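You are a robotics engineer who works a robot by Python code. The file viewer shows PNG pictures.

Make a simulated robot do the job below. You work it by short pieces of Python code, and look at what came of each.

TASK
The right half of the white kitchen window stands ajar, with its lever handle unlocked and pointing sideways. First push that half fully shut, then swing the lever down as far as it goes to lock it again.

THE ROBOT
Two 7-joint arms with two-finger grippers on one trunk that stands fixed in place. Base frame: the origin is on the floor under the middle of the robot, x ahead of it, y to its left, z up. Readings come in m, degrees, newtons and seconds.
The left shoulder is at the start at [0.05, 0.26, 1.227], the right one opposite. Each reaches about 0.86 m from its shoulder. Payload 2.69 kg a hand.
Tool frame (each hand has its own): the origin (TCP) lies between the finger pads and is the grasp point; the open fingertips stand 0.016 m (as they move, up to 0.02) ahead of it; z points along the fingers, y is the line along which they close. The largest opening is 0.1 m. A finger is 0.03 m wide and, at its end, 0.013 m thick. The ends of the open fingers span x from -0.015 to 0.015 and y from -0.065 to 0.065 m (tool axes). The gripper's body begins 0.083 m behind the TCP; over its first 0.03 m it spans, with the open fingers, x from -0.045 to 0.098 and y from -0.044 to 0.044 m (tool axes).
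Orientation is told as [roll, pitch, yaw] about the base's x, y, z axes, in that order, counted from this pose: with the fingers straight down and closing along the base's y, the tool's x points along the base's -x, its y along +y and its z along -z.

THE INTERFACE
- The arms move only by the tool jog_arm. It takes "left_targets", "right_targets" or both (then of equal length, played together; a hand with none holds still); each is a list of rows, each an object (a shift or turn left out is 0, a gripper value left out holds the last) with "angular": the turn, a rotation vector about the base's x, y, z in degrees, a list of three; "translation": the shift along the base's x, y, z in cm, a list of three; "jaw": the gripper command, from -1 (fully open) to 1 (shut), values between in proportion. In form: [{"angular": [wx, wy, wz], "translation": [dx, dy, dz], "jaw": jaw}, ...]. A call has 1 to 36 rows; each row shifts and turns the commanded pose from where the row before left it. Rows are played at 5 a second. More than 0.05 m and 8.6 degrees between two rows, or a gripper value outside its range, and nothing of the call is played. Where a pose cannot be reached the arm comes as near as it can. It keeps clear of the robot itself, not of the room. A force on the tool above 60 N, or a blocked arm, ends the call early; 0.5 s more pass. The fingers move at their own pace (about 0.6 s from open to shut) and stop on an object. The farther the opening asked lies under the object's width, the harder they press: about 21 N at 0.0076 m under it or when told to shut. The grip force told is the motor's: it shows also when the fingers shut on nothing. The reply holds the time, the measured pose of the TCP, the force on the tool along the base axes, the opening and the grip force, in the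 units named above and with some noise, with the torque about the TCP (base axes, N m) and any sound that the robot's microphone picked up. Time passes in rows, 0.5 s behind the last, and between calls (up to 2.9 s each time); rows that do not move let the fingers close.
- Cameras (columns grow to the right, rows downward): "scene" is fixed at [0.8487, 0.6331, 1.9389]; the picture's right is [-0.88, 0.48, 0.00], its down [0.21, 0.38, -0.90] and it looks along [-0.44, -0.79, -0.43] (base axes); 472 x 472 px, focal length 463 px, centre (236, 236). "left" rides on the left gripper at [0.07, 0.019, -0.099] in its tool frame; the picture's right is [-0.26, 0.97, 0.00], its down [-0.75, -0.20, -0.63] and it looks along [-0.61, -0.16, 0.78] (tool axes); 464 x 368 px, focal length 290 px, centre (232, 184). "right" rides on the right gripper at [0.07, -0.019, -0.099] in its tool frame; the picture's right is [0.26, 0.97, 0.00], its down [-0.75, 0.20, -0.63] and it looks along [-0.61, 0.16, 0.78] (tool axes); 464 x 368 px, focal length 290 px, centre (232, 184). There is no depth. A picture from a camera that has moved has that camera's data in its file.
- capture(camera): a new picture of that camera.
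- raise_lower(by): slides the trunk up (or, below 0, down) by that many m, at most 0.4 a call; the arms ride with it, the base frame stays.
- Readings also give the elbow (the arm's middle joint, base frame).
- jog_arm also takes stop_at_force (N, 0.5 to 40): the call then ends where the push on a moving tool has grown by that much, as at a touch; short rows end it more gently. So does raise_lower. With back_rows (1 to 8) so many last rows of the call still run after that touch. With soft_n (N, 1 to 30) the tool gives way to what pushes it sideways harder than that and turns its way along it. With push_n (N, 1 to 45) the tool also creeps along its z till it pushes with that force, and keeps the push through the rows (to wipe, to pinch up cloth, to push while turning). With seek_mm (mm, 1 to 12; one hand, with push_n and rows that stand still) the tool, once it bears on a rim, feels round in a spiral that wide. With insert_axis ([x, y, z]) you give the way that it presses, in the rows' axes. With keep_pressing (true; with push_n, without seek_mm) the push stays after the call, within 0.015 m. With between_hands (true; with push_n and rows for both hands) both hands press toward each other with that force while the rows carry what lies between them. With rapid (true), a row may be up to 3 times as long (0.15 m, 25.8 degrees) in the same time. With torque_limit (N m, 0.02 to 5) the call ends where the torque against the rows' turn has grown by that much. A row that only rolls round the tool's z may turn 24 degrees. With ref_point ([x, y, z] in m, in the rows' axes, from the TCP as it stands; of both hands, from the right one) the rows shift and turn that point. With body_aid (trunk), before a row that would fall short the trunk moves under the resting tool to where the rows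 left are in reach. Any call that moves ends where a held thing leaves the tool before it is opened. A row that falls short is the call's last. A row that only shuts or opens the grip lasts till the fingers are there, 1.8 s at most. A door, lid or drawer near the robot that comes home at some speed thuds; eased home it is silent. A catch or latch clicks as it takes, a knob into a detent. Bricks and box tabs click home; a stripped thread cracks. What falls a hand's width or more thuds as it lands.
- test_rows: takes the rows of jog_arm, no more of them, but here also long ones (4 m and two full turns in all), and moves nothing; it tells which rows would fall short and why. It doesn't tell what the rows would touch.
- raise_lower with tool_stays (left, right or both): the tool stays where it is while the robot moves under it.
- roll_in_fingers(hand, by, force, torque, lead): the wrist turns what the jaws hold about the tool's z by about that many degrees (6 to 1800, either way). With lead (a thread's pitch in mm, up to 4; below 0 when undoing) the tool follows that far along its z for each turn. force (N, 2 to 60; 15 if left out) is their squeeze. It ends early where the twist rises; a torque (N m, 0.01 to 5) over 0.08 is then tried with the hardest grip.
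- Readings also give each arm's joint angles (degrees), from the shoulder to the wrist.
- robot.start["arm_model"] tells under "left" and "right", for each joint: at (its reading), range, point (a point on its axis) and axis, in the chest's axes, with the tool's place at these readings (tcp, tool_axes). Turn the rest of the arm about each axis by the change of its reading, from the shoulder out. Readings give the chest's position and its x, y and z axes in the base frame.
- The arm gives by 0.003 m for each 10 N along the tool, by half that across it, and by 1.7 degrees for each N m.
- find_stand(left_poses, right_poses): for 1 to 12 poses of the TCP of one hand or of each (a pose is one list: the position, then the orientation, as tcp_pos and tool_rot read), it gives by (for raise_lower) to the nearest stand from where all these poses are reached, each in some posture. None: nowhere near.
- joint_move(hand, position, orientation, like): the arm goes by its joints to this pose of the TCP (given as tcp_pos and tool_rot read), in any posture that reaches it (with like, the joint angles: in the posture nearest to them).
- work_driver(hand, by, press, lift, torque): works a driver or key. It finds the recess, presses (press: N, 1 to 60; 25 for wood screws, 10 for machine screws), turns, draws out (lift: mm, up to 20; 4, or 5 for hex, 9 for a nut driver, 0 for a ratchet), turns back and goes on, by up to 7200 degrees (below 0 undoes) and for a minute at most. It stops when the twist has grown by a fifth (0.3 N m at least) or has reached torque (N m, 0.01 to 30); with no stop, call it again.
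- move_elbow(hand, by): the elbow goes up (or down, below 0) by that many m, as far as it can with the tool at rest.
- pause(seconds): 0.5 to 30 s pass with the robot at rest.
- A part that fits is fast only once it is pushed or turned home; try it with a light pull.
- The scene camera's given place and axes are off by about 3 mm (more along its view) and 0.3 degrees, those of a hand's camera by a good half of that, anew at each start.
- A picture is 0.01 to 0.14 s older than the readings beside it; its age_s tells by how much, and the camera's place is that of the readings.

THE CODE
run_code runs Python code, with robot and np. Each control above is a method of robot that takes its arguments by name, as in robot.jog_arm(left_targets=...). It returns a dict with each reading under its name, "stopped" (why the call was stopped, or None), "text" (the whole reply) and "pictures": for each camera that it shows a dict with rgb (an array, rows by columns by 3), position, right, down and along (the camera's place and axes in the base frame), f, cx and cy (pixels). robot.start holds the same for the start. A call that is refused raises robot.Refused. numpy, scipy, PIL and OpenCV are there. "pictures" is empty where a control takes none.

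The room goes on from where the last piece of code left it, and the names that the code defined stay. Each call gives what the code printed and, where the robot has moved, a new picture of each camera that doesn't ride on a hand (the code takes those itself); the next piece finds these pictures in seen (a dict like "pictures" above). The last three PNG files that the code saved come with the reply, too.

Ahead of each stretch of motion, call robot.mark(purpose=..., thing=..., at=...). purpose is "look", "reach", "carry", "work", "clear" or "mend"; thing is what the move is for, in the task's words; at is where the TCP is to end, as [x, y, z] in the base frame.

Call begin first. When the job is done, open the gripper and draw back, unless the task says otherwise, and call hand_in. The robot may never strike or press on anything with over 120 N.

Request:
begin()

```text
The code runs in /workdir/runs/start0.
time: 0.0
left_tcp_pos: [0.4097, 0.2612, 1.35]
left_tool_rot: [-0.1, 0.1, 0.1]
left_force: [0.4, 0.1, -0.6]
left_moment: [0.03, 0.02, -0.02]
left_finger_gap: 0.1001
left_grip_force: 0.1
left_joint angles: [136.8, 44.3, -96.4, 90.3, 125.6, -115.2, 52.4]
left_elbow: [0.2249, 0.4755, 1.4087]
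right_tcp_pos: [0.4085, -0.2594, 1.3386]
right_tool_rot: [0.0, -0.1, -0.1]
right_force: [0.4, 0.1, -0.7]
right_moment: [-0.06, -0.02, 0.05]
right_finger_gap: 0.1
right_grip_force: 0.0
right_joint angles: [134.0, 45.3, -93.6, 92.4, -55.9, 115.2, -126.1]
right_elbow: [0.2275, -0.4812, 1.395]
trunk travel left (down, up): [-0.285, 0.037]
chest position: [-0.0005, 0.0002, 1.2268]
chest axes: [[1.0, 0.0, 0.0], [0.0, 1.0, 0.0], [0.0, 0.0, 1.0]]
at 0 s; pictures: scene
```

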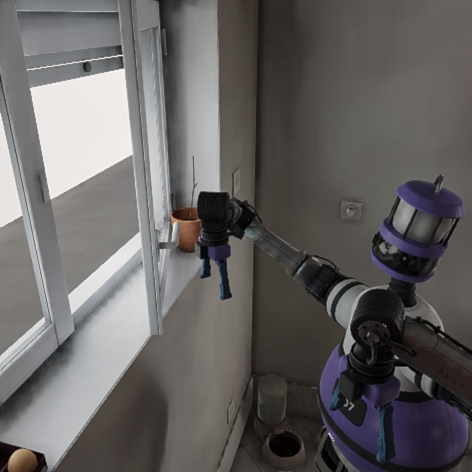

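```python
from PIL import Image
import json
print(robot.start.keys())
print(robot.start['arm_model'])
def save(p,name,scale=2,crop=None):
    im=Image.fromarray(p['rgb'])
    if crop: im=im.crop(crop)
    im=im.resize((int(im.width*scale),int(im.height*scale)),Image.LANCZOS); im.save(name)
P={}
for c in ['scene','left','right']:
    r=robot.capture(camera=c)
    p=r['pictures'][c]; P[c]=p
    print(c,{k:v for k,v in p.items() if k!='rgb'})
    save(p,c+'0.png')
```

```text
dict_keys(['stopped', 'text', 'time', 'left_tcp_pos', 'left_tool_rot', 'left_force', 'left_moment', 'left_finger_gap', 'left_grip_force', 'left_joint angles', 'left_elbow', 'right_tcp_pos', 'right_tool_rot', 'right_force', 'right_moment', 'right_finger_gap', 'right_grip_force', 'right_joint angles', 'right_elbow', 'trunk travel left (down, up)', 'chest position', 'chest axes', 'pictures', 'arm_model'])
{'left': {'at': [136.77, 44.26, -96.36, 90.32, 125.58, -115.17, 52.43], 'range': [[-66.0, 170.0], [-23.0, 147.0], [-147.0, 147.0], [2.0, 144.0], [-164.0, 164.0], [-115.0, 115.0], [-172.0, 172.0]], 'point': [[0.05, 0.1914, 0.0], [0.05, 0.26, 0.0], [0.0986, 0.3291, 0.0517], [0.223, 0.4761, 0.1808], [0.2895, 0.4166, 0.235], [0.4098, 0.2609, 0.3278], [0.4098, 0.2608, 0.2728]], 'axis': [[0.0, -1.0, 0.0], [-0.7287, 0.0, 0.6849], [-0.4905, -0.6979, -0.5219], [0.6712, 0.0793, -0.737], [-0.553, 0.7157, -0.4266], [-0.792, -0.6105, 0.0024], [0.001, 0.0027, 1.0]], 'slides': [False, False, False, False, False, False, False], 'tcp': [0.4096, 0.2604, 0.1228], 'tool_axes': [[-1.0, -0.001, 0.001], [-0.001, 1.0, -0.0027], [-0.001, -0.0027, -1.0]]}, 'right': {'at': [133.98, 45.3, -93.65, 92.35, -55.91, 115.16, -126.09], 'range': [[-66.0, 170.0], [-23.0, 147.0], [-147.0, 147.0], [2.0, 144.0], [-164.0, 164.0], [-115.0, 115.0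], [-172.0, 172.0]], 'point': [[0.05, -0.1914, 0.0], [0.05, -0.26, 0.0], [0.1001, -0.3304, 0.0484], [0.2281, -0.4805, 0.1701], [0.2933, -0.4194, 0.2239], [0.4094, -0.2604, 0.3167], [0.4094, -0.2603, 0.2617]], 'axis': [[0.0, -1.0, 0.0], [0.6944, 0.0, -0.7196], [0.5061, -0.7109, 0.4884], [-0.6604, 0.0448, 0.7496], [0.5335, 0.7305, 0.4264], [-0.8078, 0.5894, 0.0009], [0.0001, 0.0016, -1.0]], 'slides': [False, False, False, False, False, False, False], 'tcp': [0.4094, -0.2601, 0.1117], 'tool_axes': [[-1.0, 0.0004, -0.0001], [0.0004, 1.0, 0.0016], [0.0001, 0.0016, -1.0]]}}
scene {'position': array([0.8487, 0.6331, 1.9389]), 'right': array([-0.876 ,  0.4823,  0.    ]), 'down': array([ 0.2078,  0.3774, -0.9024]), 'along': array([-0.4353, -0.7905, -0.4308]), 'f': 463.1, 'cx': 236.0, 'cy': 236.0, 'age_s': 0.119}
left {'position': array([0.3395, 0.2782, 1.4484]), 'right': array([ 0.2588,  0.9659, -0.0022]), 'down': array([ 0.7517, -0.1999,  0.6284]), 'along': array([ 0.6066, -0.1643, -0.7779]), 'f': 290.5, 'cx': 232.0, 'cy': 184.0, 'age_s': 0.106}
right {'position': array([ 0.3403, -0.2798,  1.439 ]), 'right': array([-0.2591,  0.9659,  0.0018]), 'down': array([0.7496, 0.1999, 0.631 ]), 'along': array([ 0.6091,  0.1649, -0.7758]), 'f': 290.5, 'cx': 232.0, 'cy': 184.0, 'age_s': 0.124}
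at 0 s; pictures: scene0.png, left0.png, right0.png
```

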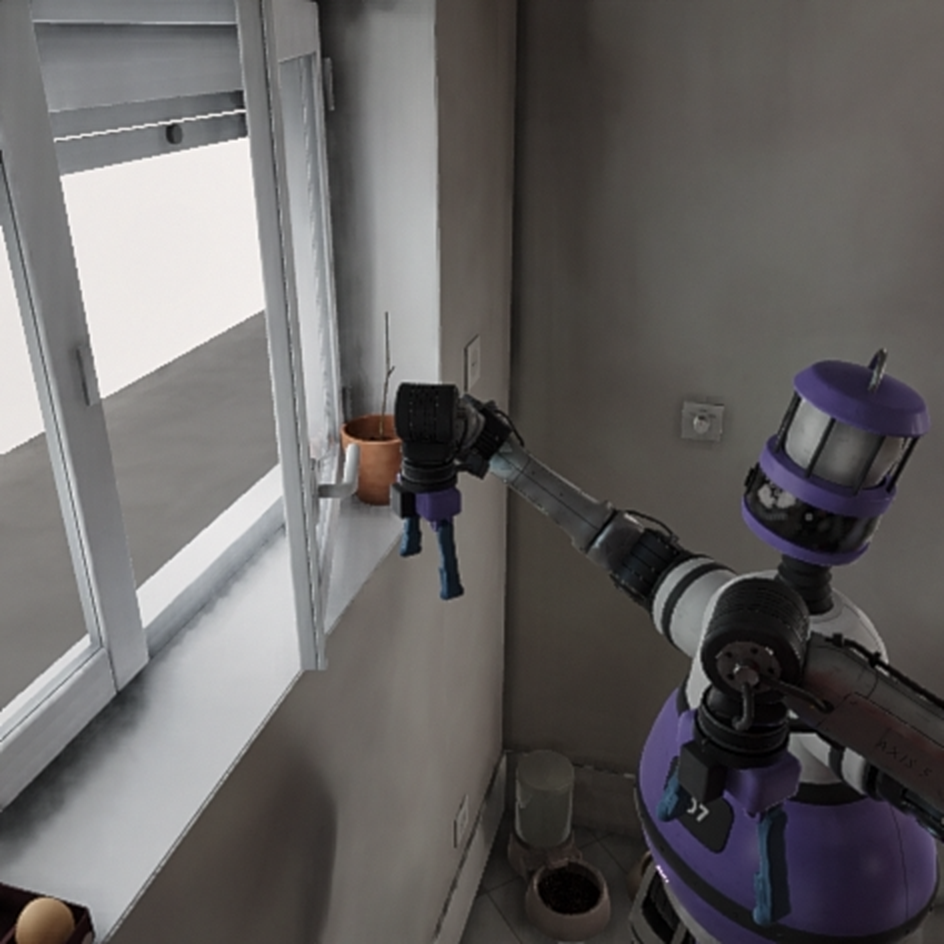

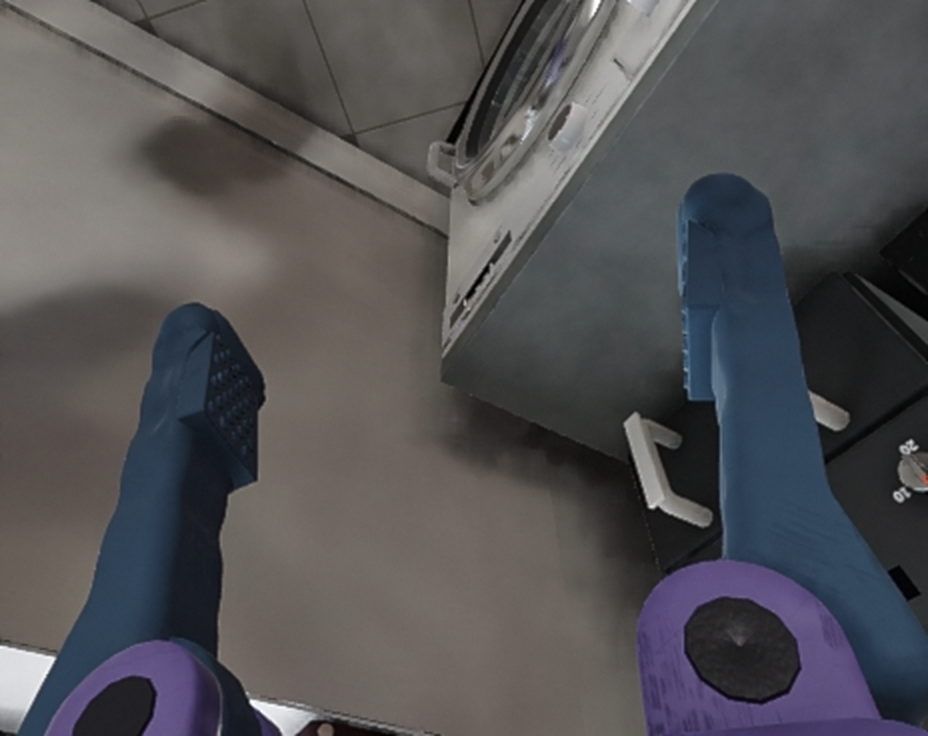

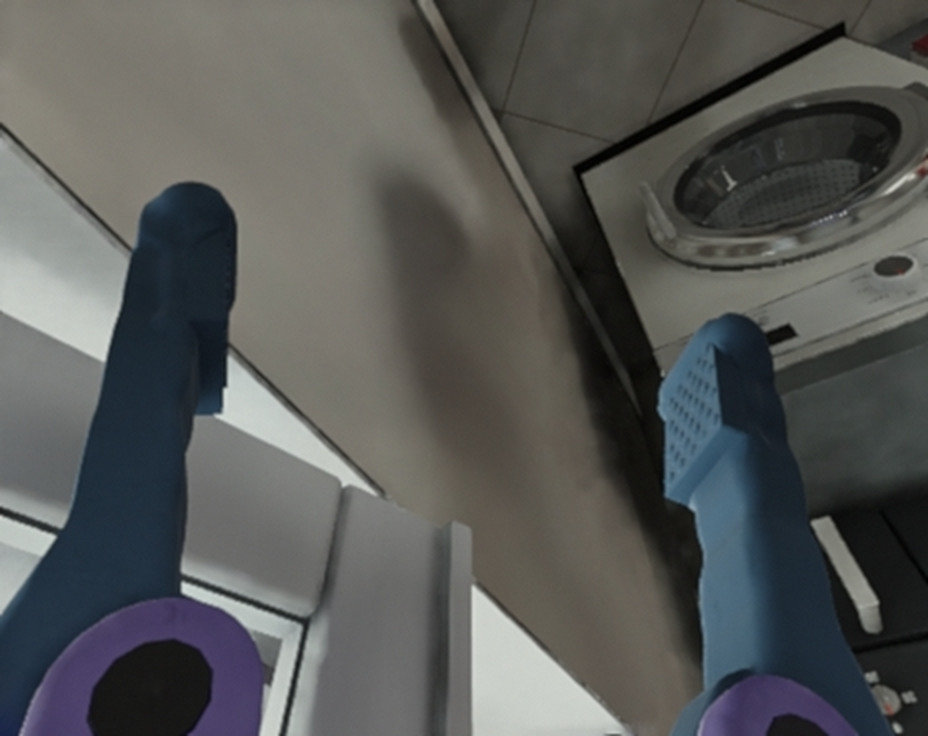

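```python
def avg(c,n=6):
    ps=[robot.capture(camera=c)['pictures'][c] for i in range(n)]
    p=dict(ps[-1]); p['rgb']=np.mean([q['rgb'].astype(float) for q in ps],0).round().astype(np.uint8)
    for k in ['position','right','down','along']: p[k]=np.mean([q[k] for q in ps],0)
    return p
S0=avg('scene')
R0=avg('right',3); L0=P['left']
save(S0,'a.png',8,(120,190,230,350))
save(S0,'b.png',4,(0,0,236,236))
save(S0,'c.png',4,(0,220,252,472))
def ray(p,u,v):
    d=p['along']+p['right']*(u-p['cx'])/p['f']+p['down']*(v-p['cy'])/p['f']
    return np.array(p['position']),d/np.linalg.norm(d)
def proj(p,X):
    d=np.array(X)-p['position']; z=d@p['along']
    return np.array([p['cx']+p['f']*(d@p['right'])/z,p['cy']+p['f']*(d@p['down'])/z]).T
def tri(*rs):
    A=np.zeros((3,3));b=np.zeros(3)
    for o,d in rs:
        M=np.eye(3)-np.outer(d,d);A+=M;b+=M@o
    X=np.linalg.solve(A,b)
    return X,[np.linalg.norm(np.cross(X-o,d)) for o,d in rs]
def hit(p,u,v,n,c):
    o,d=ray(p,u,v);n=np.array(n,float);return o+d*(c-n@o)/(n@d)
def lineplane(p,a,b):
    o,d1=ray(p,*a);_,d2=ray(p,*b);n=np.cross(d1,d2);n/=np.linalg.norm(n);return n,n@o
np.set_printoptions(precision=4,suppress=True)
# sill edge
l1=lineplane(S0,(103/2,940/2),(302/2,672/2)); l2=lineplane(R0,(0,125/2),(630/2,730/2)); l3=lineplane(L0,(0,641/2),(450/2,733/2))
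for l in (l1,l2,l3):
    d=np.cross(l[0],[0,0,1]);print(l,d/np.linalg.norm(d))
for a,b in((l1,l2),(l1,l3)):
  for y in (-0.5,0,0.3): print(np.linalg.solve([a[0],b[0],[0,1,0]],[a[1],b[1],y]))
print(tri(ray(S0,318/2,669/2),ray(R0,450/2,522/2)))
```

```text
(array([-0.5874,  0.5974, -0.5459]), np.float64(-1.1788071680586218)) [ 0.7131  0.7011 -0.    ]
(array([ 0.5498, -0.5492,  0.6294]), np.float64(1.246426617189369)) [-0.7067 -0.7075  0.    ]
(array([ 0.2621, -0.2443,  0.9336]), np.float64(1.3732449287844593)) [-0.6819 -0.7315  0.    ]
[ 0.3358 -0.5     1.2508]
[0.8838 0.     1.2083]
[1.2126 0.3    1.1829]
[ 0.3421 -0.5     1.244 ]
[0.8656 0.     1.2279]
[1.1797 0.3    1.2182]
(array([ 0.5809, -0.224 ,  1.2613]), [np.float64(0.002241890492073293), np.float64(0.0022418904920730237)])
at 0 s; pictures: a.png, b.png, c.png
```

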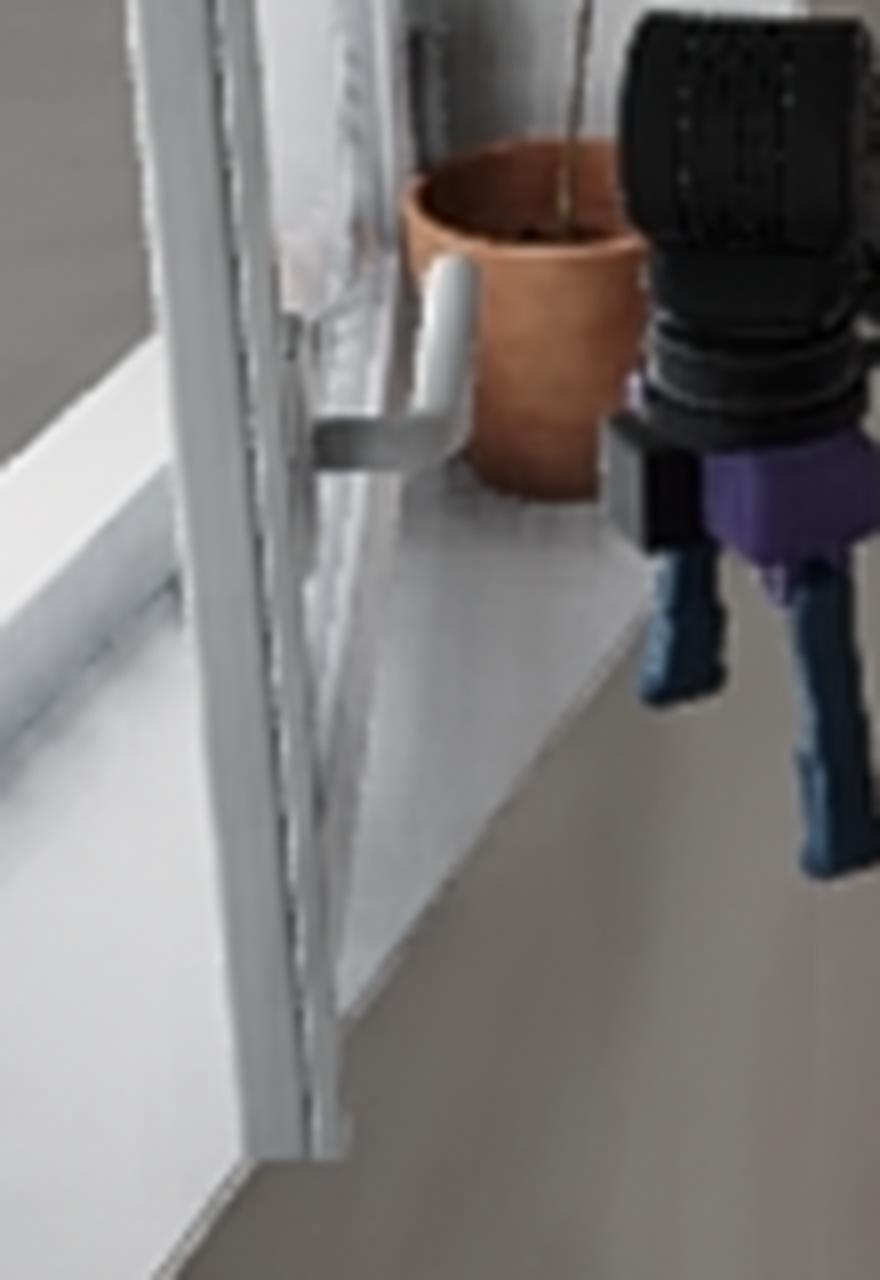

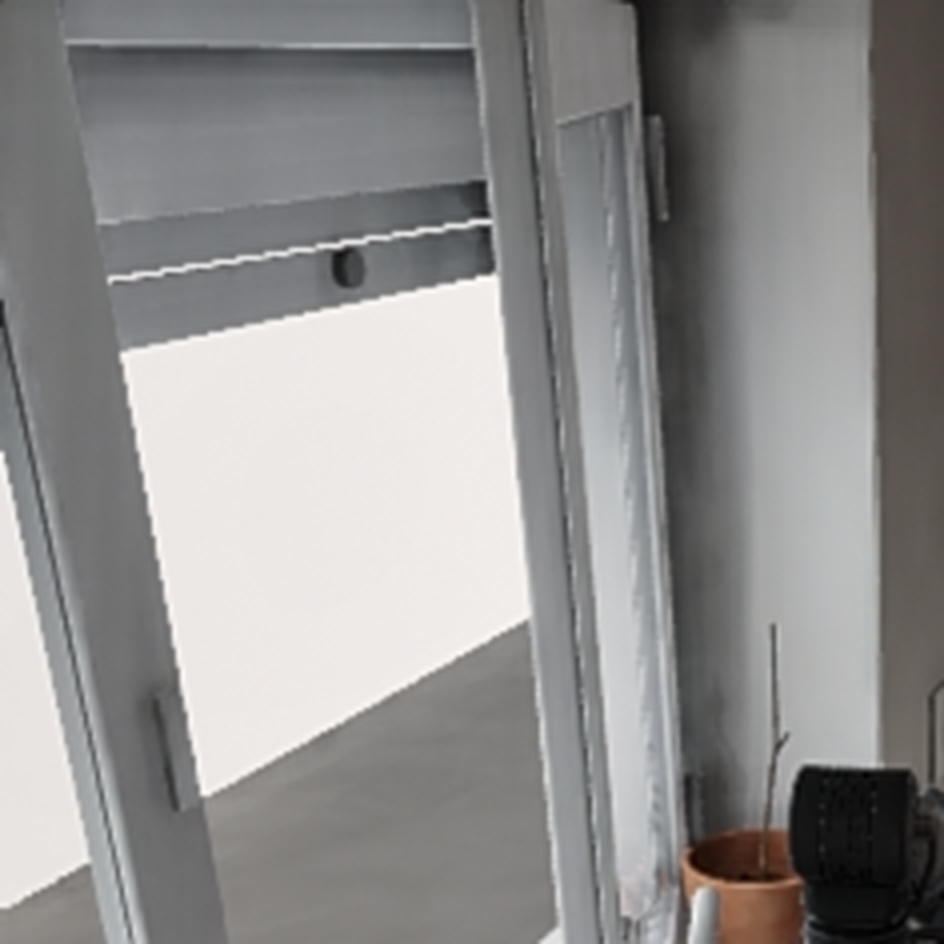

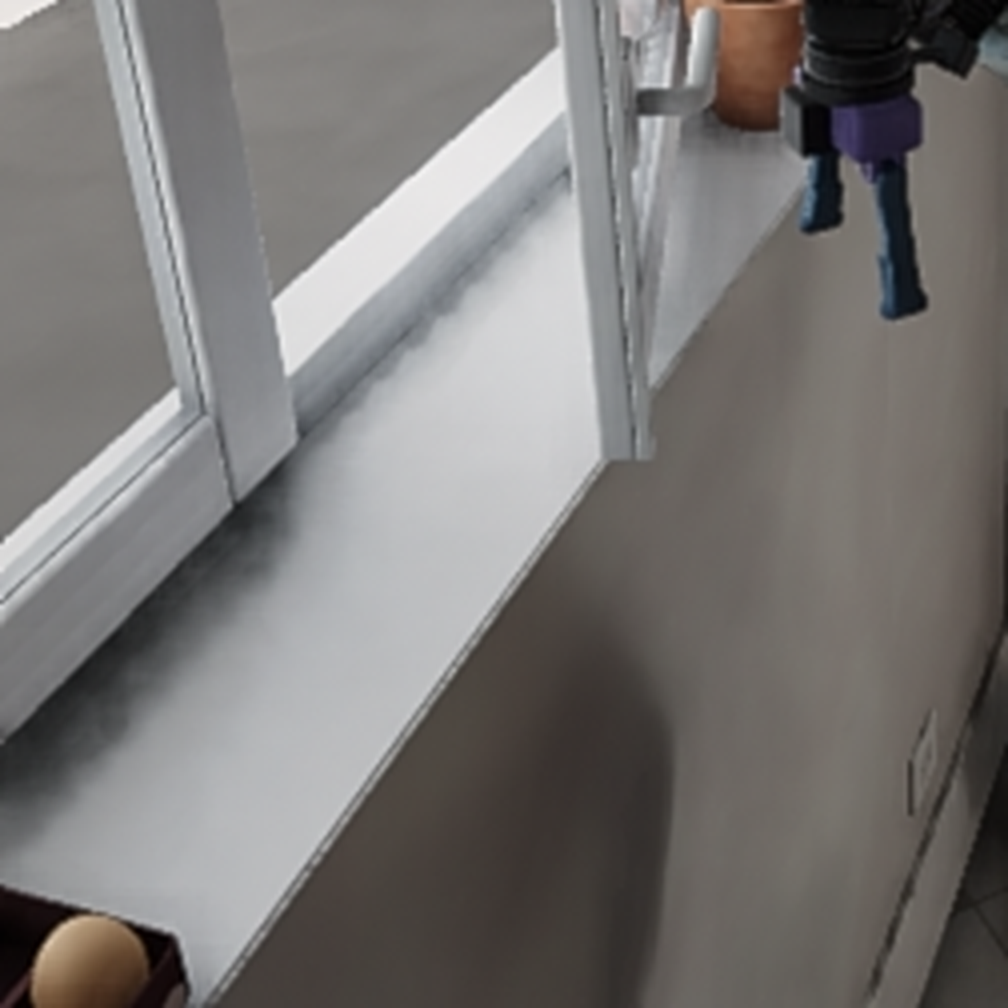

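```python
w=np.array([1,1,0])/2**.5; n=np.array([1,-1,0])/2**.5; Z=np.array([0,0,1.])
def ab(X): return np.array([w@X,n@X,X[2]])
def W(a,b,z): return a*w+b*n+z*Z
for z in (1.25,1.261,1.27):
  print('z',z)
  for nm,(u,v) in dict(lsash_c=(298/4,220+440/4),lsash_m=(235/4,220+504/4),lsash_e=(0,220+745/4),free0=(607/4,220+460/4),free1=(652/4,220+459/4),fr=(655/4,220+440/4)).items():
    X=hit(S0,u,v,Z,z);print(nm,X,ab(X))
  for nm,(u,v) in dict(r0=(0,311/2),r1=(340/2,480/2),r1b=(350/2,486/2),r2=(440/2,526/2),r3=(453/2,521/2),r4=(471/2,528/2)).items():
    X=hit(R0,u,v,Z,z);print(nm,X,ab(X))
for b in (0.76,0.78,0.8,0.82):
  print(b,[ab(hit(S0,u,v,n,b)) for u,v in ((164,29),(166,55),(173.5,194))])
save(R0,'a.png',4,(0,130,260,368))
```

```text
z 1.25
lsash_c [ 0.7504 -0.3566  1.25  ] [0.2784 0.7828 1.25  ]
lsash_m [ 0.7946 -0.3124  1.25  ] [0.341  0.7828 1.25  ]
lsash_e [ 0.9278 -0.1778  1.25  ] [0.5303 0.7817 1.25  ]
free0 [ 0.593  -0.2478  1.25  ] [0.2441 0.5945 1.25  ]
free1 [ 0.5691 -0.2358  1.25  ] [0.2357 0.5692 1.25  ]
fr [ 0.5609 -0.2524  1.25  ] [0.2182 0.5751 1.25  ]
r0 [ 0.5075 -0.4208  1.25  ] [0.0613 0.6564 1.25  ]
r1 [ 0.5739 -0.2806  1.25  ] [0.2074 0.6042 1.25  ]
r1b [ 0.5772 -0.2751  1.25  ] [0.2136 0.6027 1.25  ]
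r2 [ 0.5979 -0.2237  1.25  ] [0.2646 0.581  1.25  ]
r3 [ 0.5918 -0.218   1.25  ] [0.2643 0.5727 1.25  ]
r4 [ 0.5954 -0.2071  1.25  ] [0.2745 0.5674 1.25  ]
z 1.261
lsash_c [ 0.7519 -0.3408  1.261 ] [0.2907 0.7727 1.261 ]
lsash_m [ 0.7955 -0.2973  1.261 ] [0.3523 0.7727 1.261 ]
lsash_e [ 0.9265 -0.1648  1.261 ] [0.5386 0.7717 1.261 ]
free0 [ 0.5971 -0.2338  1.261 ] [0.2569 0.5875 1.261 ]
free1 [ 0.5736 -0.2219  1.261 ] [0.2487 0.5625 1.261 ]
fr [ 0.5655 -0.2382  1.261 ] [0.2315 0.5683 1.261 ]
r0 [ 0.4978 -0.4126  1.261 ] [0.0602 0.6438 1.261 ]
r1 [ 0.5603 -0.2805  1.261 ] [0.1978 0.5945 1.261 ]
r1b [ 0.5634 -0.2754  1.261 ] [0.2036 0.5931 1.261 ]
r2 [ 0.5829 -0.227   1.261 ] [0.2517 0.5727 1.261 ]
r3 [ 0.5772 -0.2216  1.261 ] [0.2514 0.5649 1.261 ]
r4 [ 0.5805 -0.2113  1.261 ] [0.2611 0.5599 1.261 ]
z 1.27
lsash_c [ 0.7532 -0.3279  1.27  ] [0.3007 0.7645 1.27  ]
lsash_m [ 0.7962 -0.285   1.27  ] [0.3615 0.7645 1.27  ]
lsash_e [ 0.9255 -0.1542  1.27  ] [0.5454 0.7634 1.27  ]
free0 [ 0.6004 -0.2222  1.27  ] [0.2674 0.5817 1.27  ]
free1 [ 0.5773 -0.2106  1.27  ] [0.2593 0.5571 1.27  ]
fr [ 0.5693 -0.2266  1.27  ] [0.2423 0.5628 1.27  ]
r0 [ 0.4898 -0.4059  1.27  ] [0.0594 0.6334 1.27  ]
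r1 [ 0.5492 -0.2805  1.27  ] [0.19   0.5867 1.27  ]
r1b [ 0.5521 -0.2756  1.27  ] [0.1955 0.5853 1.27  ]
r2 [ 0.5707 -0.2296  1.27  ] [0.2411 0.5659 1.27  ]
r3 [ 0.5652 -0.2246  1.27  ] [0.2409 0.5585 1.27  ]
r4 [ 0.5684 -0.2148  1.27  ] [0.25   0.5538 1.27  ]
0.76 [array([-0.3014,  0.76  ,  1.9022]), array([-0.3044,  0.76  ,  1.8318]), array([-0.2967,  0.76  ,  1.3976])]
0.78 [array([-0.3459,  0.78  ,  1.901 ]), array([-0.3489,  0.78  ,  1.8283]), array([-0.3409,  0.78  ,  1.3798])]
0.8 [array([-0.3903,  0.8   ,  1.8998]), array([-0.3934,  0.8   ,  1.8248]), array([-0.3852,  0.8   ,  1.362 ])]
0.82 [array([-0.4347,  0.82  ,  1.8986]), array([-0.4379,  0.82  ,  1.8213]), array([-0.4294,  0.82  ,  1.3441])]
at 0 s; pictures: a.png
```

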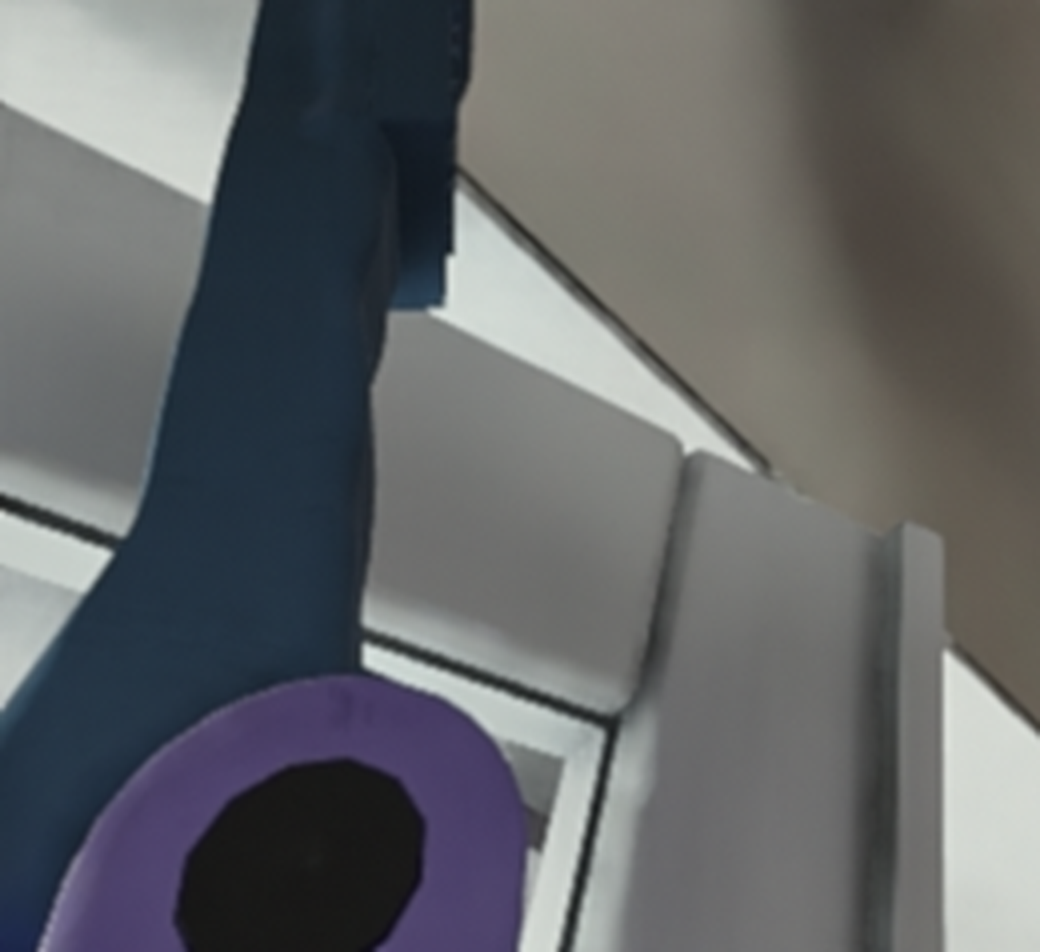

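```python
from scipy.spatial.transform import Rotation as Rot
H=W(-0.30,0.765,0)
def sash(th):
    t=np.radians(th); e=w*np.cos(t)-n*np.sin(t); m=n*np.cos(t)+w*np.sin(t); return e,m   # e: hinge->free edge, m: push direction
e,m=sash(19.7)
def sc(X,th=19.7):
    e,m=sash(th); return np.array([(X-H)@e,(X-H)@m,X[2]])
print([sc(hit(R0,u,v,Z,1.262)) for u,v in ((0,155.5),(172,242),(220,263),(226.5,260.5),(235.5,264))])
for r in (0.54,0.555,0.57):
    A=hit(S0,159.4,245.4,e,r+H@e);B=hit(S0,175,244.7,e,r+H@e);C=hit(S0,176.5,223.5,Z,B[2])
    print(r,sc(A),sc(B),sc(C),B)
print(ab(hit(S0,175/4,750/4,n,0.765)))
R00=np.array([[-1,0,0],[0,1,0],[0,0,-1.]])
def rpy(R): return Rot.from_matrix(R@R00.T).as_euler('xyz',degrees=True)
def Rof(r): return Rot.from_euler('xyz',r,degrees=True).as_matrix()@R00
```

```text
[array([0.3803, 0.0062, 1.262 ]), array([0.5286, 0.0074, 1.262 ]), array([0.5834, 0.0038, 1.262 ]), array([ 0.5858, -0.0036,  1.262 ]), array([ 0.5964, -0.005 ,  1.262 ])]
0.54 [ 0.54   -0.0084  1.4732] [ 0.54   -0.0432  1.4739] [ 0.4226 -0.0402  1.4739] [ 0.5205 -0.2464  1.4739]
0.555 [ 0.555  -0.0102  1.4807] [ 0.555  -0.0445  1.4814] [ 0.4395 -0.0415  1.4814] [ 0.5258 -0.2323  1.4814]
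0.57 [ 0.57   -0.0121  1.4882] [ 0.57   -0.0457  1.4888] [ 0.4564 -0.0429  1.4888] [ 0.5311 -0.2182  1.4888]
[0.3131 0.765  1.6279]
at 0 s; pictures: none, as the robot has not moved
```

```python
state=robot.start
def cur(st=None):
    st=st or state
    return np.array(st['right_tcp_pos']),Rof(st['right_tool_rot'])
def toolR(th,s=-1,phi=0):
    e,m=sash(th); x=s*e; R=np.c_[x,np.cross(m,x),m]
    return Rot.from_rotvec(m*np.radians(phi)).as_matrix()@R
def SP(r,d,z,th):
    e,m=sash(th); return H+r*e+d*m+z*Z
def rows(p0,Ra,poses,jaws=None):
    out=[]
    for i,(p,R) in enumerate(poses):
        r={'translation':((p-p0)*100).tolist(),'angular':Rot.from_matrix(R@Ra.T).as_rotvec(degrees=True).tolist()}
        if jaws is not None and jaws[i] is not None: r['jaw']=float(jaws[i])
        out.append(r);p0,Ra=p,R
    return out
print(Rot.from_rotvec(n*np.pi/2).apply(-w), sc(cur()[0]))
for s in (-1,1):
    poses=[(SP(0.485,-0.13,1.48,19.7),toolR(19.7,s))]+[(SP(0.485,-0.045,1.48,t),toolR(t,s)) for t in (19.7,10,0)]
    poses+=[(SP(0.555-0.07*np.cos(np.radians(f)),-0.045,1.48-0.07*np.sin(np.radians(f)),0),toolR(0,s,f)) for f in (30,60,95)]
    poses+=[(poses[-1][0]-0.12*n,poses[-1][1])]
    print(s,[ (p,rpy(R)) for p,R in poses[:1]])
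    print(robot.test_rows(right_targets=rows(*cur(),poses))['text'])
AM=robot.start['arm_model']['right']
def fk(q,chest=np.array([0,0,1.2268])):
    Rr=np.eye(3);t=np.zeros(3);pts=[]
    for i in range(7):
        p=np.array(AM['point'][i]);a=np.array(AM['axis'][i]);a/=np.linalg.norm(a)
        pts.append(Rr@p+t+chest)
        Ri=Rot.from_rotvec(a*np.radians(q[i]-AM['at'][i])).as_matrix()
        t=t+Rr@(p-Ri@p);Rr=Rr@Ri
    return Rr@np.array(AM['tcp'])+t+chest,Rr@np.array(AM['tool_axes']).T,pts
from scipy.optimize import least_squares
lo,hi=np.array(AM['range']).T
def ik(p,R,q0):
    def f(q):
        a,b,_=fk(q);return np.r_[(a-p)*1000,Rot.from_matrix(b@R.T).as_rotvec(degrees=True)*3,(q-q0)*0.03]
    return least_squares(f,np.clip(q0,lo+.01,hi-.01),bounds=(lo,hi)).x
def interp(p0,Ra,p1,Rb,N,ease=False):
    rv=Rot.from_matrix(Rb@Ra.T).as_rotvec(); ts=np.linspace(0,1,N+1)[1:]
    if ease: ts=0.5*ts+0.5*(3*ts**2-2*ts**3)
    return [(p0+(p1-p0)*t,Rot.from_rotvec(rv*t).as_matrix()@Ra) for t in ts]
for s in (-1,1):
    poses=interp(*cur(),SP(0.485,-0.13,1.48,19.7),toolR(19.7,s),8)+[(SP(0.485,-0.045,1.48,t),toolR(t,s)) for t in (19.7,10,0)]
    poses+=[(SP(0.555-0.07*np.cos(np.radians(f)),-0.045,1.48-0.07*np.sin(np.radians(f)),0),toolR(0,s,f)) for f in (30,60,95)]
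    q=np.array(AM['at'])
    for p,R in poses:
        q=ik(p,R,q);print(s,q.round(0),fk(q)[2][3],fk(q)[2][5])
```

```text
[-0. -0. -1.] [ 0.4804 -0.1389  1.3386]
-1 [(array([ 0.4185, -0.259 ,  1.48  ]), array([-90. ,   0. ,  64.7]))]
right hand would fall short: row 1, 2, 3, 4 (row 1: joint 1, 7 at its end (1 is at the shoulder); short by 0.012 m and 8.0 degrees; another posture of the arm reaches the last pose; with body_aid the robot looks for a place from which the rows are in reach)
1 [(array([ 0.4185, -0.259 ,  1.48  ]), array([  90. ,    0. , -115.3]))]
every row is in reach
-1 [ 142.   42. -100.   94.  -61.  115. -134.] [ 0.2135 -0.464   1.4291] [ 0.3852 -0.2254  1.5569]
-1 [ 147.   39. -103.   97.  -67.  115. -141.] [ 0.2014 -0.451   1.4501] [ 0.3597 -0.1956  1.5619]
-1 [ 150.   37. -103.  101.  -75.  115. -147.] [ 0.1918 -0.4429  1.4628] [ 0.3331 -0.1718  1.5593]
-1 [ 153.   36. -104.  105.  -83.  114. -154.] [ 0.1816 -0.4395  1.4712] [ 0.3068 -0.1551  1.55  ]
-1 [ 155.   37. -105.  111.  -92.  112. -160.] [ 0.1702 -0.4409  1.4761] [ 0.2824 -0.1465  1.5357]
-1 [ 158.   38. -106.  116. -101.  109. -166.] [ 0.158  -0.4472  1.477 ] [ 0.2613 -0.1464  1.5179]
-1 [ 164.   39. -111.  122. -108.  102. -172.] [ 0.1323 -0.4547  1.4809] [ 0.2445 -0.1549  1.4987]
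-1 [ 170.   40. -120.  128. -119.   94. -172.] [ 0.1057 -0.4575  1.4859] [ 0.2362 -0.165   1.4714]
-1 [ 170.   38. -134.  119. -126.   79. -172.] [ 0.1105 -0.4514  1.4894] [ 0.3129 -0.2033  1.4725]
-1 [ 164.   28. -142.  103. -125.   75. -172.] [ 0.1486 -0.4068  1.5061] [ 0.4022 -0.2124  1.48  ]
-1 [ 153.   22. -147.   84. -125.   73. -172.] [ 0.2066 -0.3727  1.4953] [ 0.4945 -0.233   1.476 ]
-1 [ 148.   25. -142.   86. -130.   77. -141.] [ 0.2256 -0.3867  1.4766] [ 0.5016 -0.2267  1.445 ]
-1 [ 141.   25. -136.   84. -134.   81. -111.] [ 0.2547 -0.3856  1.4539] [ 0.5197 -0.2086  1.4194]
-1 [ 132.   22. -128.   76. -138.   84.  -79.] [ 0.2894 -0.3671  1.428 ] [ 0.5488 -0.1795  1.4103]
1 [ 137.   50.  -92.   98.  -59.  107. -115.] [ 0.2037 -0.5011  1.3926] [ 0.3686 -0.28    1.556 ]
1 [ 140.   55.  -90.  104.  -64.   99. -103.] [ 0.1817 -0.5183  1.3856] [ 0.3278 -0.2914  1.5586]
1 [143.  58. -89. 110. -72.  93. -89.] [ 0.1636 -0.5307  1.3787] [ 0.2896 -0.2926  1.5525]
1 [146.  61. -89. 116. -81.  88. -74.] [ 0.1513 -0.5374  1.3753] [ 0.2574 -0.2835  1.5399]
1 [147.  61. -89. 122. -93.  87. -56.] [ 0.1467 -0.5374  1.3785] [ 0.2339 -0.265   1.5234]
1 [ 148.   58.  -90.  127. -105.   90.  -38.] [ 0.1504 -0.5291  1.3905] [ 0.2215 -0.2385  1.5059]
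1 [ 149.   53.  -92.  128. -117.   97.  -21.] [ 0.1617 -0.5111  1.4105] [ 0.2212 -0.2064  1.4905]
1 [ 149.   46.  -95.  127. -127.  107.   -6.] [ 0.1779 -0.4839  1.4337] [ 0.2332 -0.1715  1.4801]
1 [ 143.   49. -101.  119. -136.   95.  -10.] [ 0.1908 -0.4969  1.4094] [ 0.31   -0.2078  1.4801]
1 [ 138.   43. -106.  103. -143.   93.  -10.] [ 0.2244 -0.4706  1.4126] [ 0.4022 -0.2124  1.48  ]
1 [ 133.   36. -110.   83. -147.   89.  -11.] [ 0.2593 -0.439   1.4096] [ 0.4949 -0.2334  1.48  ]
1 [ 125.   38. -104.   86. -153.   92.   20.] [ 0.2763 -0.4456  1.3806] [ 0.5016 -0.2267  1.445 ]
1 [ 117.   35.  -98.   84. -159.   94.   49.] [ 0.3009 -0.4337  1.3538] [ 0.5197 -0.2086  1.4194]
1 [ 112.   29.  -93.   76. -164.   94.   83.] [ 0.3283 -0.4005  1.3368] [ 0.5487 -0.1796  1.4103]
at 0 s; pictures: scene
```

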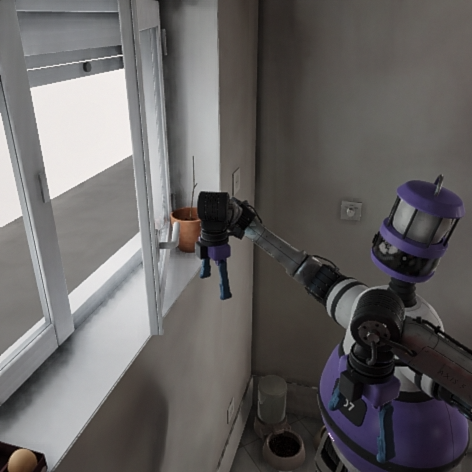

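```python
def campose(p,R):
    return dict(position=p+R@np.array([0.07,-0.019,-0.099]),right=R@np.array([0.259,0.966,0]),down=R@np.array([-0.75,0.2,-0.63]),along=R@np.array([-0.609,0.163,0.776]),f=290.5,cx=232,cy=184)
p0,Ra=cur()
Rpre=interp(p0,Ra,p0,toolR(19.7,1),10)[8][1]
ppre=SP(0.50,-0.13,1.475,19.7)
cp=campose(ppre,Rpre)
print([proj(cp,SP(r,d,1.48,19.7)) for r,d in((0.555,-0.045),(0.555,0),(0.44,-0.045))])
poses=interp(p0,Ra,ppre,Rpre,20,ease=True)
pts=np.array([[x,y,z] for x in(-.015,.015) for y in (-.065,.065) for z in (0.02,-0.08)]+[[x,y,z] for x in(-.05,.11) for y in (-.05,.05) for z in (-0.083,-0.15)])
print(max(max(sc(p+R@k)[1] for k in pts) for p,R in poses))
rw=rows(p0,Ra,poses,np.linspace(-1,-0.3,20))
print(max(np.linalg.norm(r['angular']) for r in rw))
t=robot.test_rows(right_targets=rw)['text'];print(t)
if 'every row' in t:
    robot.mark(purpose='reach',thing='lever handle of the window',at=ppre.tolist())
    state=robot.jog_arm(right_targets=rw);print(state['text'])
    R1=avg('right',4);save(R1,'a.png',2.5)
```

```text
[array([283.4618,  34.2606]), array([276.3969,  32.167 ]), array([211.1541, 186.7373])]
-0.0754013395329995
7.6013549663390485
every row is in reach
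time: 4.7
left_tcp_pos: [0.4097, 0.261, 1.35]
left_tool_rot: [0.0, 0.1, 0.1]
left_force: [-0.6, 0.6, 0.4]
left_moment: [-0.03, 0.0, -0.03]
left_finger_gap: 0.1001
left_grip_force: 0.0
left_joint angles: [136.8, 44.3, -96.3, 90.3, 125.6, -115.2, 52.4]
left_elbow: [0.2249, 0.4755, 1.4087]
right_tcp_pos: [0.4246, -0.2462, 1.4754]
right_tool_rot: [83.8, -8.5, -106.1]
right_force: [-0.1, 0.1, -0.5]
right_moment: [0.0, 0.03, -0.02]
right_finger_gap: 0.0637
right_grip_force: 0.0
right_joint angles: [151.9, 48.4, -96.5, 125.7, -118.2, 97.2, -16.3]
right_elbow: [0.1597, -0.4931, 1.4358]
right joints allow a turn about the tool's z of: [200.0, -160.0]
trunk travel left (down, up): [-0.285, 0.037]
chest position: [-0.0005, 0.0001, 1.2269]
chest axes: [[1.0, 0.0, 0.0], [0.0, 1.0, 0.0002], [0.0, -0.0002, 1.0]]
at 5 s; pictures: scene, a.png
```

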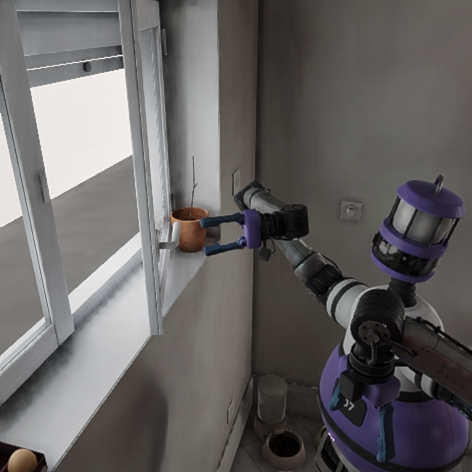

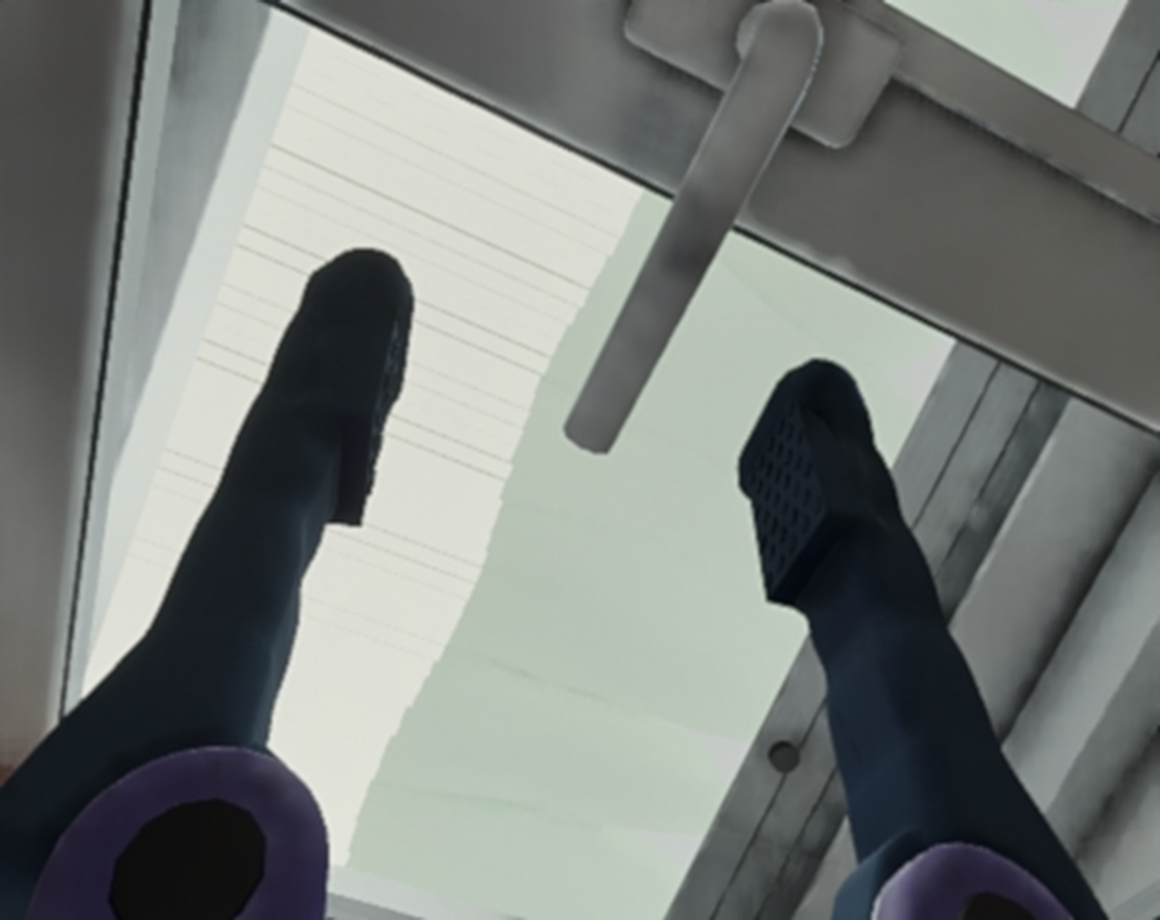

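```python
X,er=tri(ray(R1,785/2.5,32/2.5),ray(S0,175,244.7));print('elbow',X,sc(X),er)
X,er=tri(ray(R1,588/2.5,438/2.5),ray(S0,176.7,223.8));print('tip',X,sc(X),er)
X,er=tri(ray(R1,768/2.5,42/2.5),ray(S0,159.4,245.4));print('base',X,sc(X),er)
e,m=sash(19.7)
for d in (0.005,-0.005):
  for u,v in((625,35),(840,150),(903,40),(270,0),(1160,432),(900,75),(890,3)):
    print(d,u,v,sc(hit(R1,u/2.5,v/2.5,m,H@m+d)))
for u,v in((565,430),(610,450),(715,110),(778,140)):
    print(u,v,sc(hit(R1,u/2.5,v/2.5,m,H@m-0.046)))
save(R1,'a.png',6,(210,0,380,130))
```

```text
elbow [ 0.531  -0.218   1.4897] [ 0.5702 -0.0458  1.4897] [np.float64(0.0006922851619768159), np.float64(0.0006922851619767403)]
tip [ 0.4843 -0.3206  1.4908] [ 0.4574 -0.0442  1.4908] [np.float64(0.0022462937952391856), np.float64(0.0022462937952394293)]
base [ 0.5614 -0.2318  1.4911] [ 0.5707 -0.0125  1.4911] [np.float64(0.0023623062326042148), np.float64(0.0023623062326041722)]
0.005 625 35 [0.5561 0.005  1.4578]
0.005 840 150 [0.5554 0.005  1.531 ]
0.005 903 40 [0.5872 0.005  1.5308]
0.005 270 0 [0.5225 0.005  1.361 ]
0.005 1160 432 [0.5228 0.005  1.6888]
0.005 900 75 [0.5795 0.005  1.5353]
0.005 890 3 [0.5931 0.005  1.5221]
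-0.005 625 35 [ 0.5558 -0.005   1.4578]
-0.005 840 150 [ 0.5551 -0.005   1.5279]
-0.005 903 40 [ 0.5856 -0.005   1.5278]
-0.005 270 0 [ 0.5236 -0.005   1.3649]
-0.005 1160 432 [ 0.5239 -0.005   1.6792]
-0.005 900 75 [ 0.5783 -0.005   1.5321]
-0.005 890 3 [ 0.5913 -0.005   1.5195]
565 430 [ 0.4565 -0.046   1.4853]
610 450 [ 0.4561 -0.046   1.5002]
715 110 [ 0.5495 -0.046   1.4837]
778 140 [ 0.55   -0.046   1.5007]
at 5 s; pictures: a.png
```

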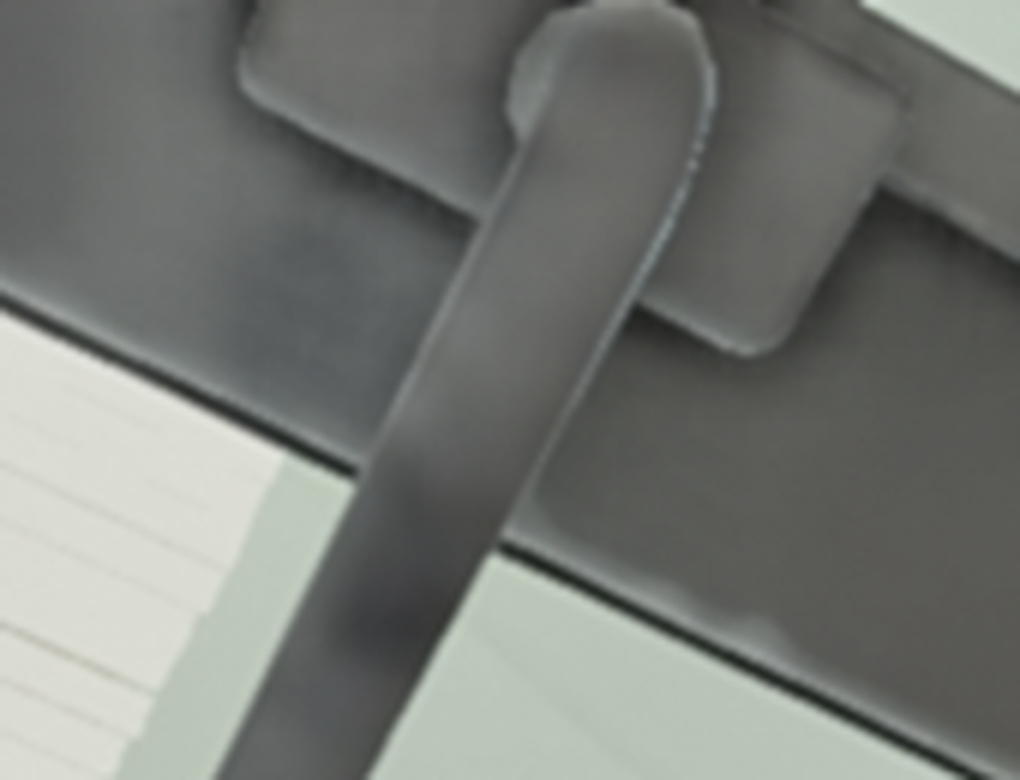

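```python
def show(st):
    print('stopped',st['stopped'])
    print('\n'.join(l for l in st['text'].split('\n') if not l.startswith(('left','chest axes'))))
pg=SP(0.495,-0.042,1.492,19.7);Rg=toolR(19.7,1)
p0,Ra=cur()
pm=SP(0.495,-0.075,1.492,19.7)
poses=interp(p0,Ra,pm,Rg,4)+interp(pm,Rg,pg,Rg,3)+[(pg,Rg)]*2
rw=rows(p0,Ra,poses,[None]*8+[1])
robot.mark(purpose='reach',thing='lever handle of the window',at=pg.tolist())
state=robot.jog_arm(right_targets=rw);show(state)
R2=avg('right',2);save(R2,'a.png',2)
print(sc(cur()[0]))
```

```text
stopped None
time: 7.9
right_tcp_pos: [0.5041, -0.2872, 1.4909]
right_tool_rot: [89.8, 0.0, -115.2]
right_force: [-1.9, -1.7, -1.7]
right_mean force: [-0.15, 0.0, -0.01]
right_moment: [0.0, 0.07, 0.11]
right_finger_gap: 0.0029
right_grip_force: 18.6
right_joint angles: [146.0, 46.6, -103.5, 115.6, -134.3, 93.5, -9.5]
right_elbow: [0.1922, -0.4855, 1.4241]
right joints allow a turn about the tool's z of: [210.0, -170.0]
trunk travel left (down, up): [-0.285, 0.037]
chest position: [-0.0003, -0.0006, 1.2272]
[ 0.4961 -0.0406  1.4909]
at 8 s; pictures: scene, a.png
```

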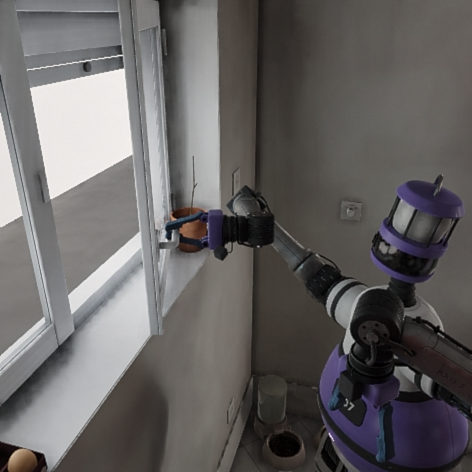

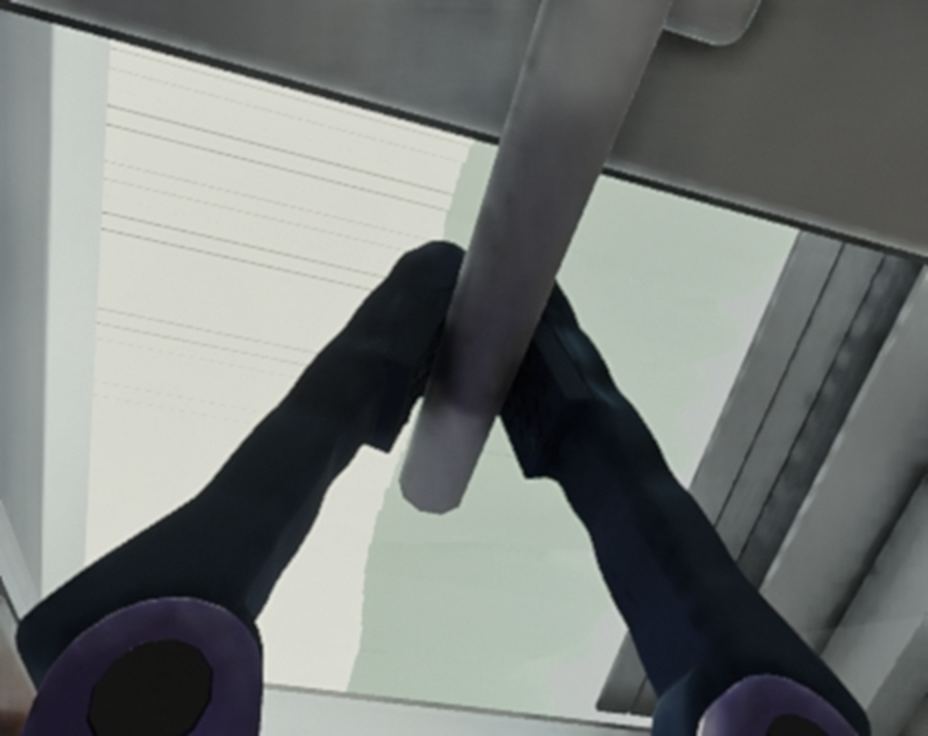

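```python
S1=avg('scene')
a=Image.fromarray(S0['rgb']).crop((135,200,225,340)).resize((630,980),Image.LANCZOS);b=Image.fromarray(S1['rgb']).crop((135,200,225,340)).resize((630,980),Image.LANCZOS)
im=Image.new('RGB',(1260,980));im.paste(a,(0,0));im.paste(b,(630,0));im.save('a.png')
print(proj(R2,SP(0.457,-0.045,1.492,19.7))*2, proj(R2,SP(0.555,-0.005,1.528,19.7))*2,proj(R2,cur()[0])*2)
print('tip',sc(hit(R2,432/2,488/2,e,H@e+0.457)))
print('glass edge',sc(hit(R2,0,1,e,H@e+0.5227)),sc(hit(R2,464,128,e,H@e+0.5227)))
q=dict(R2);q['rgb']=(255*(R2['rgb']/255.)**0.5).astype(np.uint8);save(q,'b.png',5,(150,90,340,280))
r=robot.capture(camera='right');print(r['text'])
```

```text
[429.8615 471.244 ] [716.9587  45.8047] [467.5116 333.9796]
tip [ 0.457  -0.05    1.4928]
glass edge [0.5227 0.0033 1.3819] [0.5227 0.0071 1.6173]
taken
at 8 s; pictures: a.png, b.png
```

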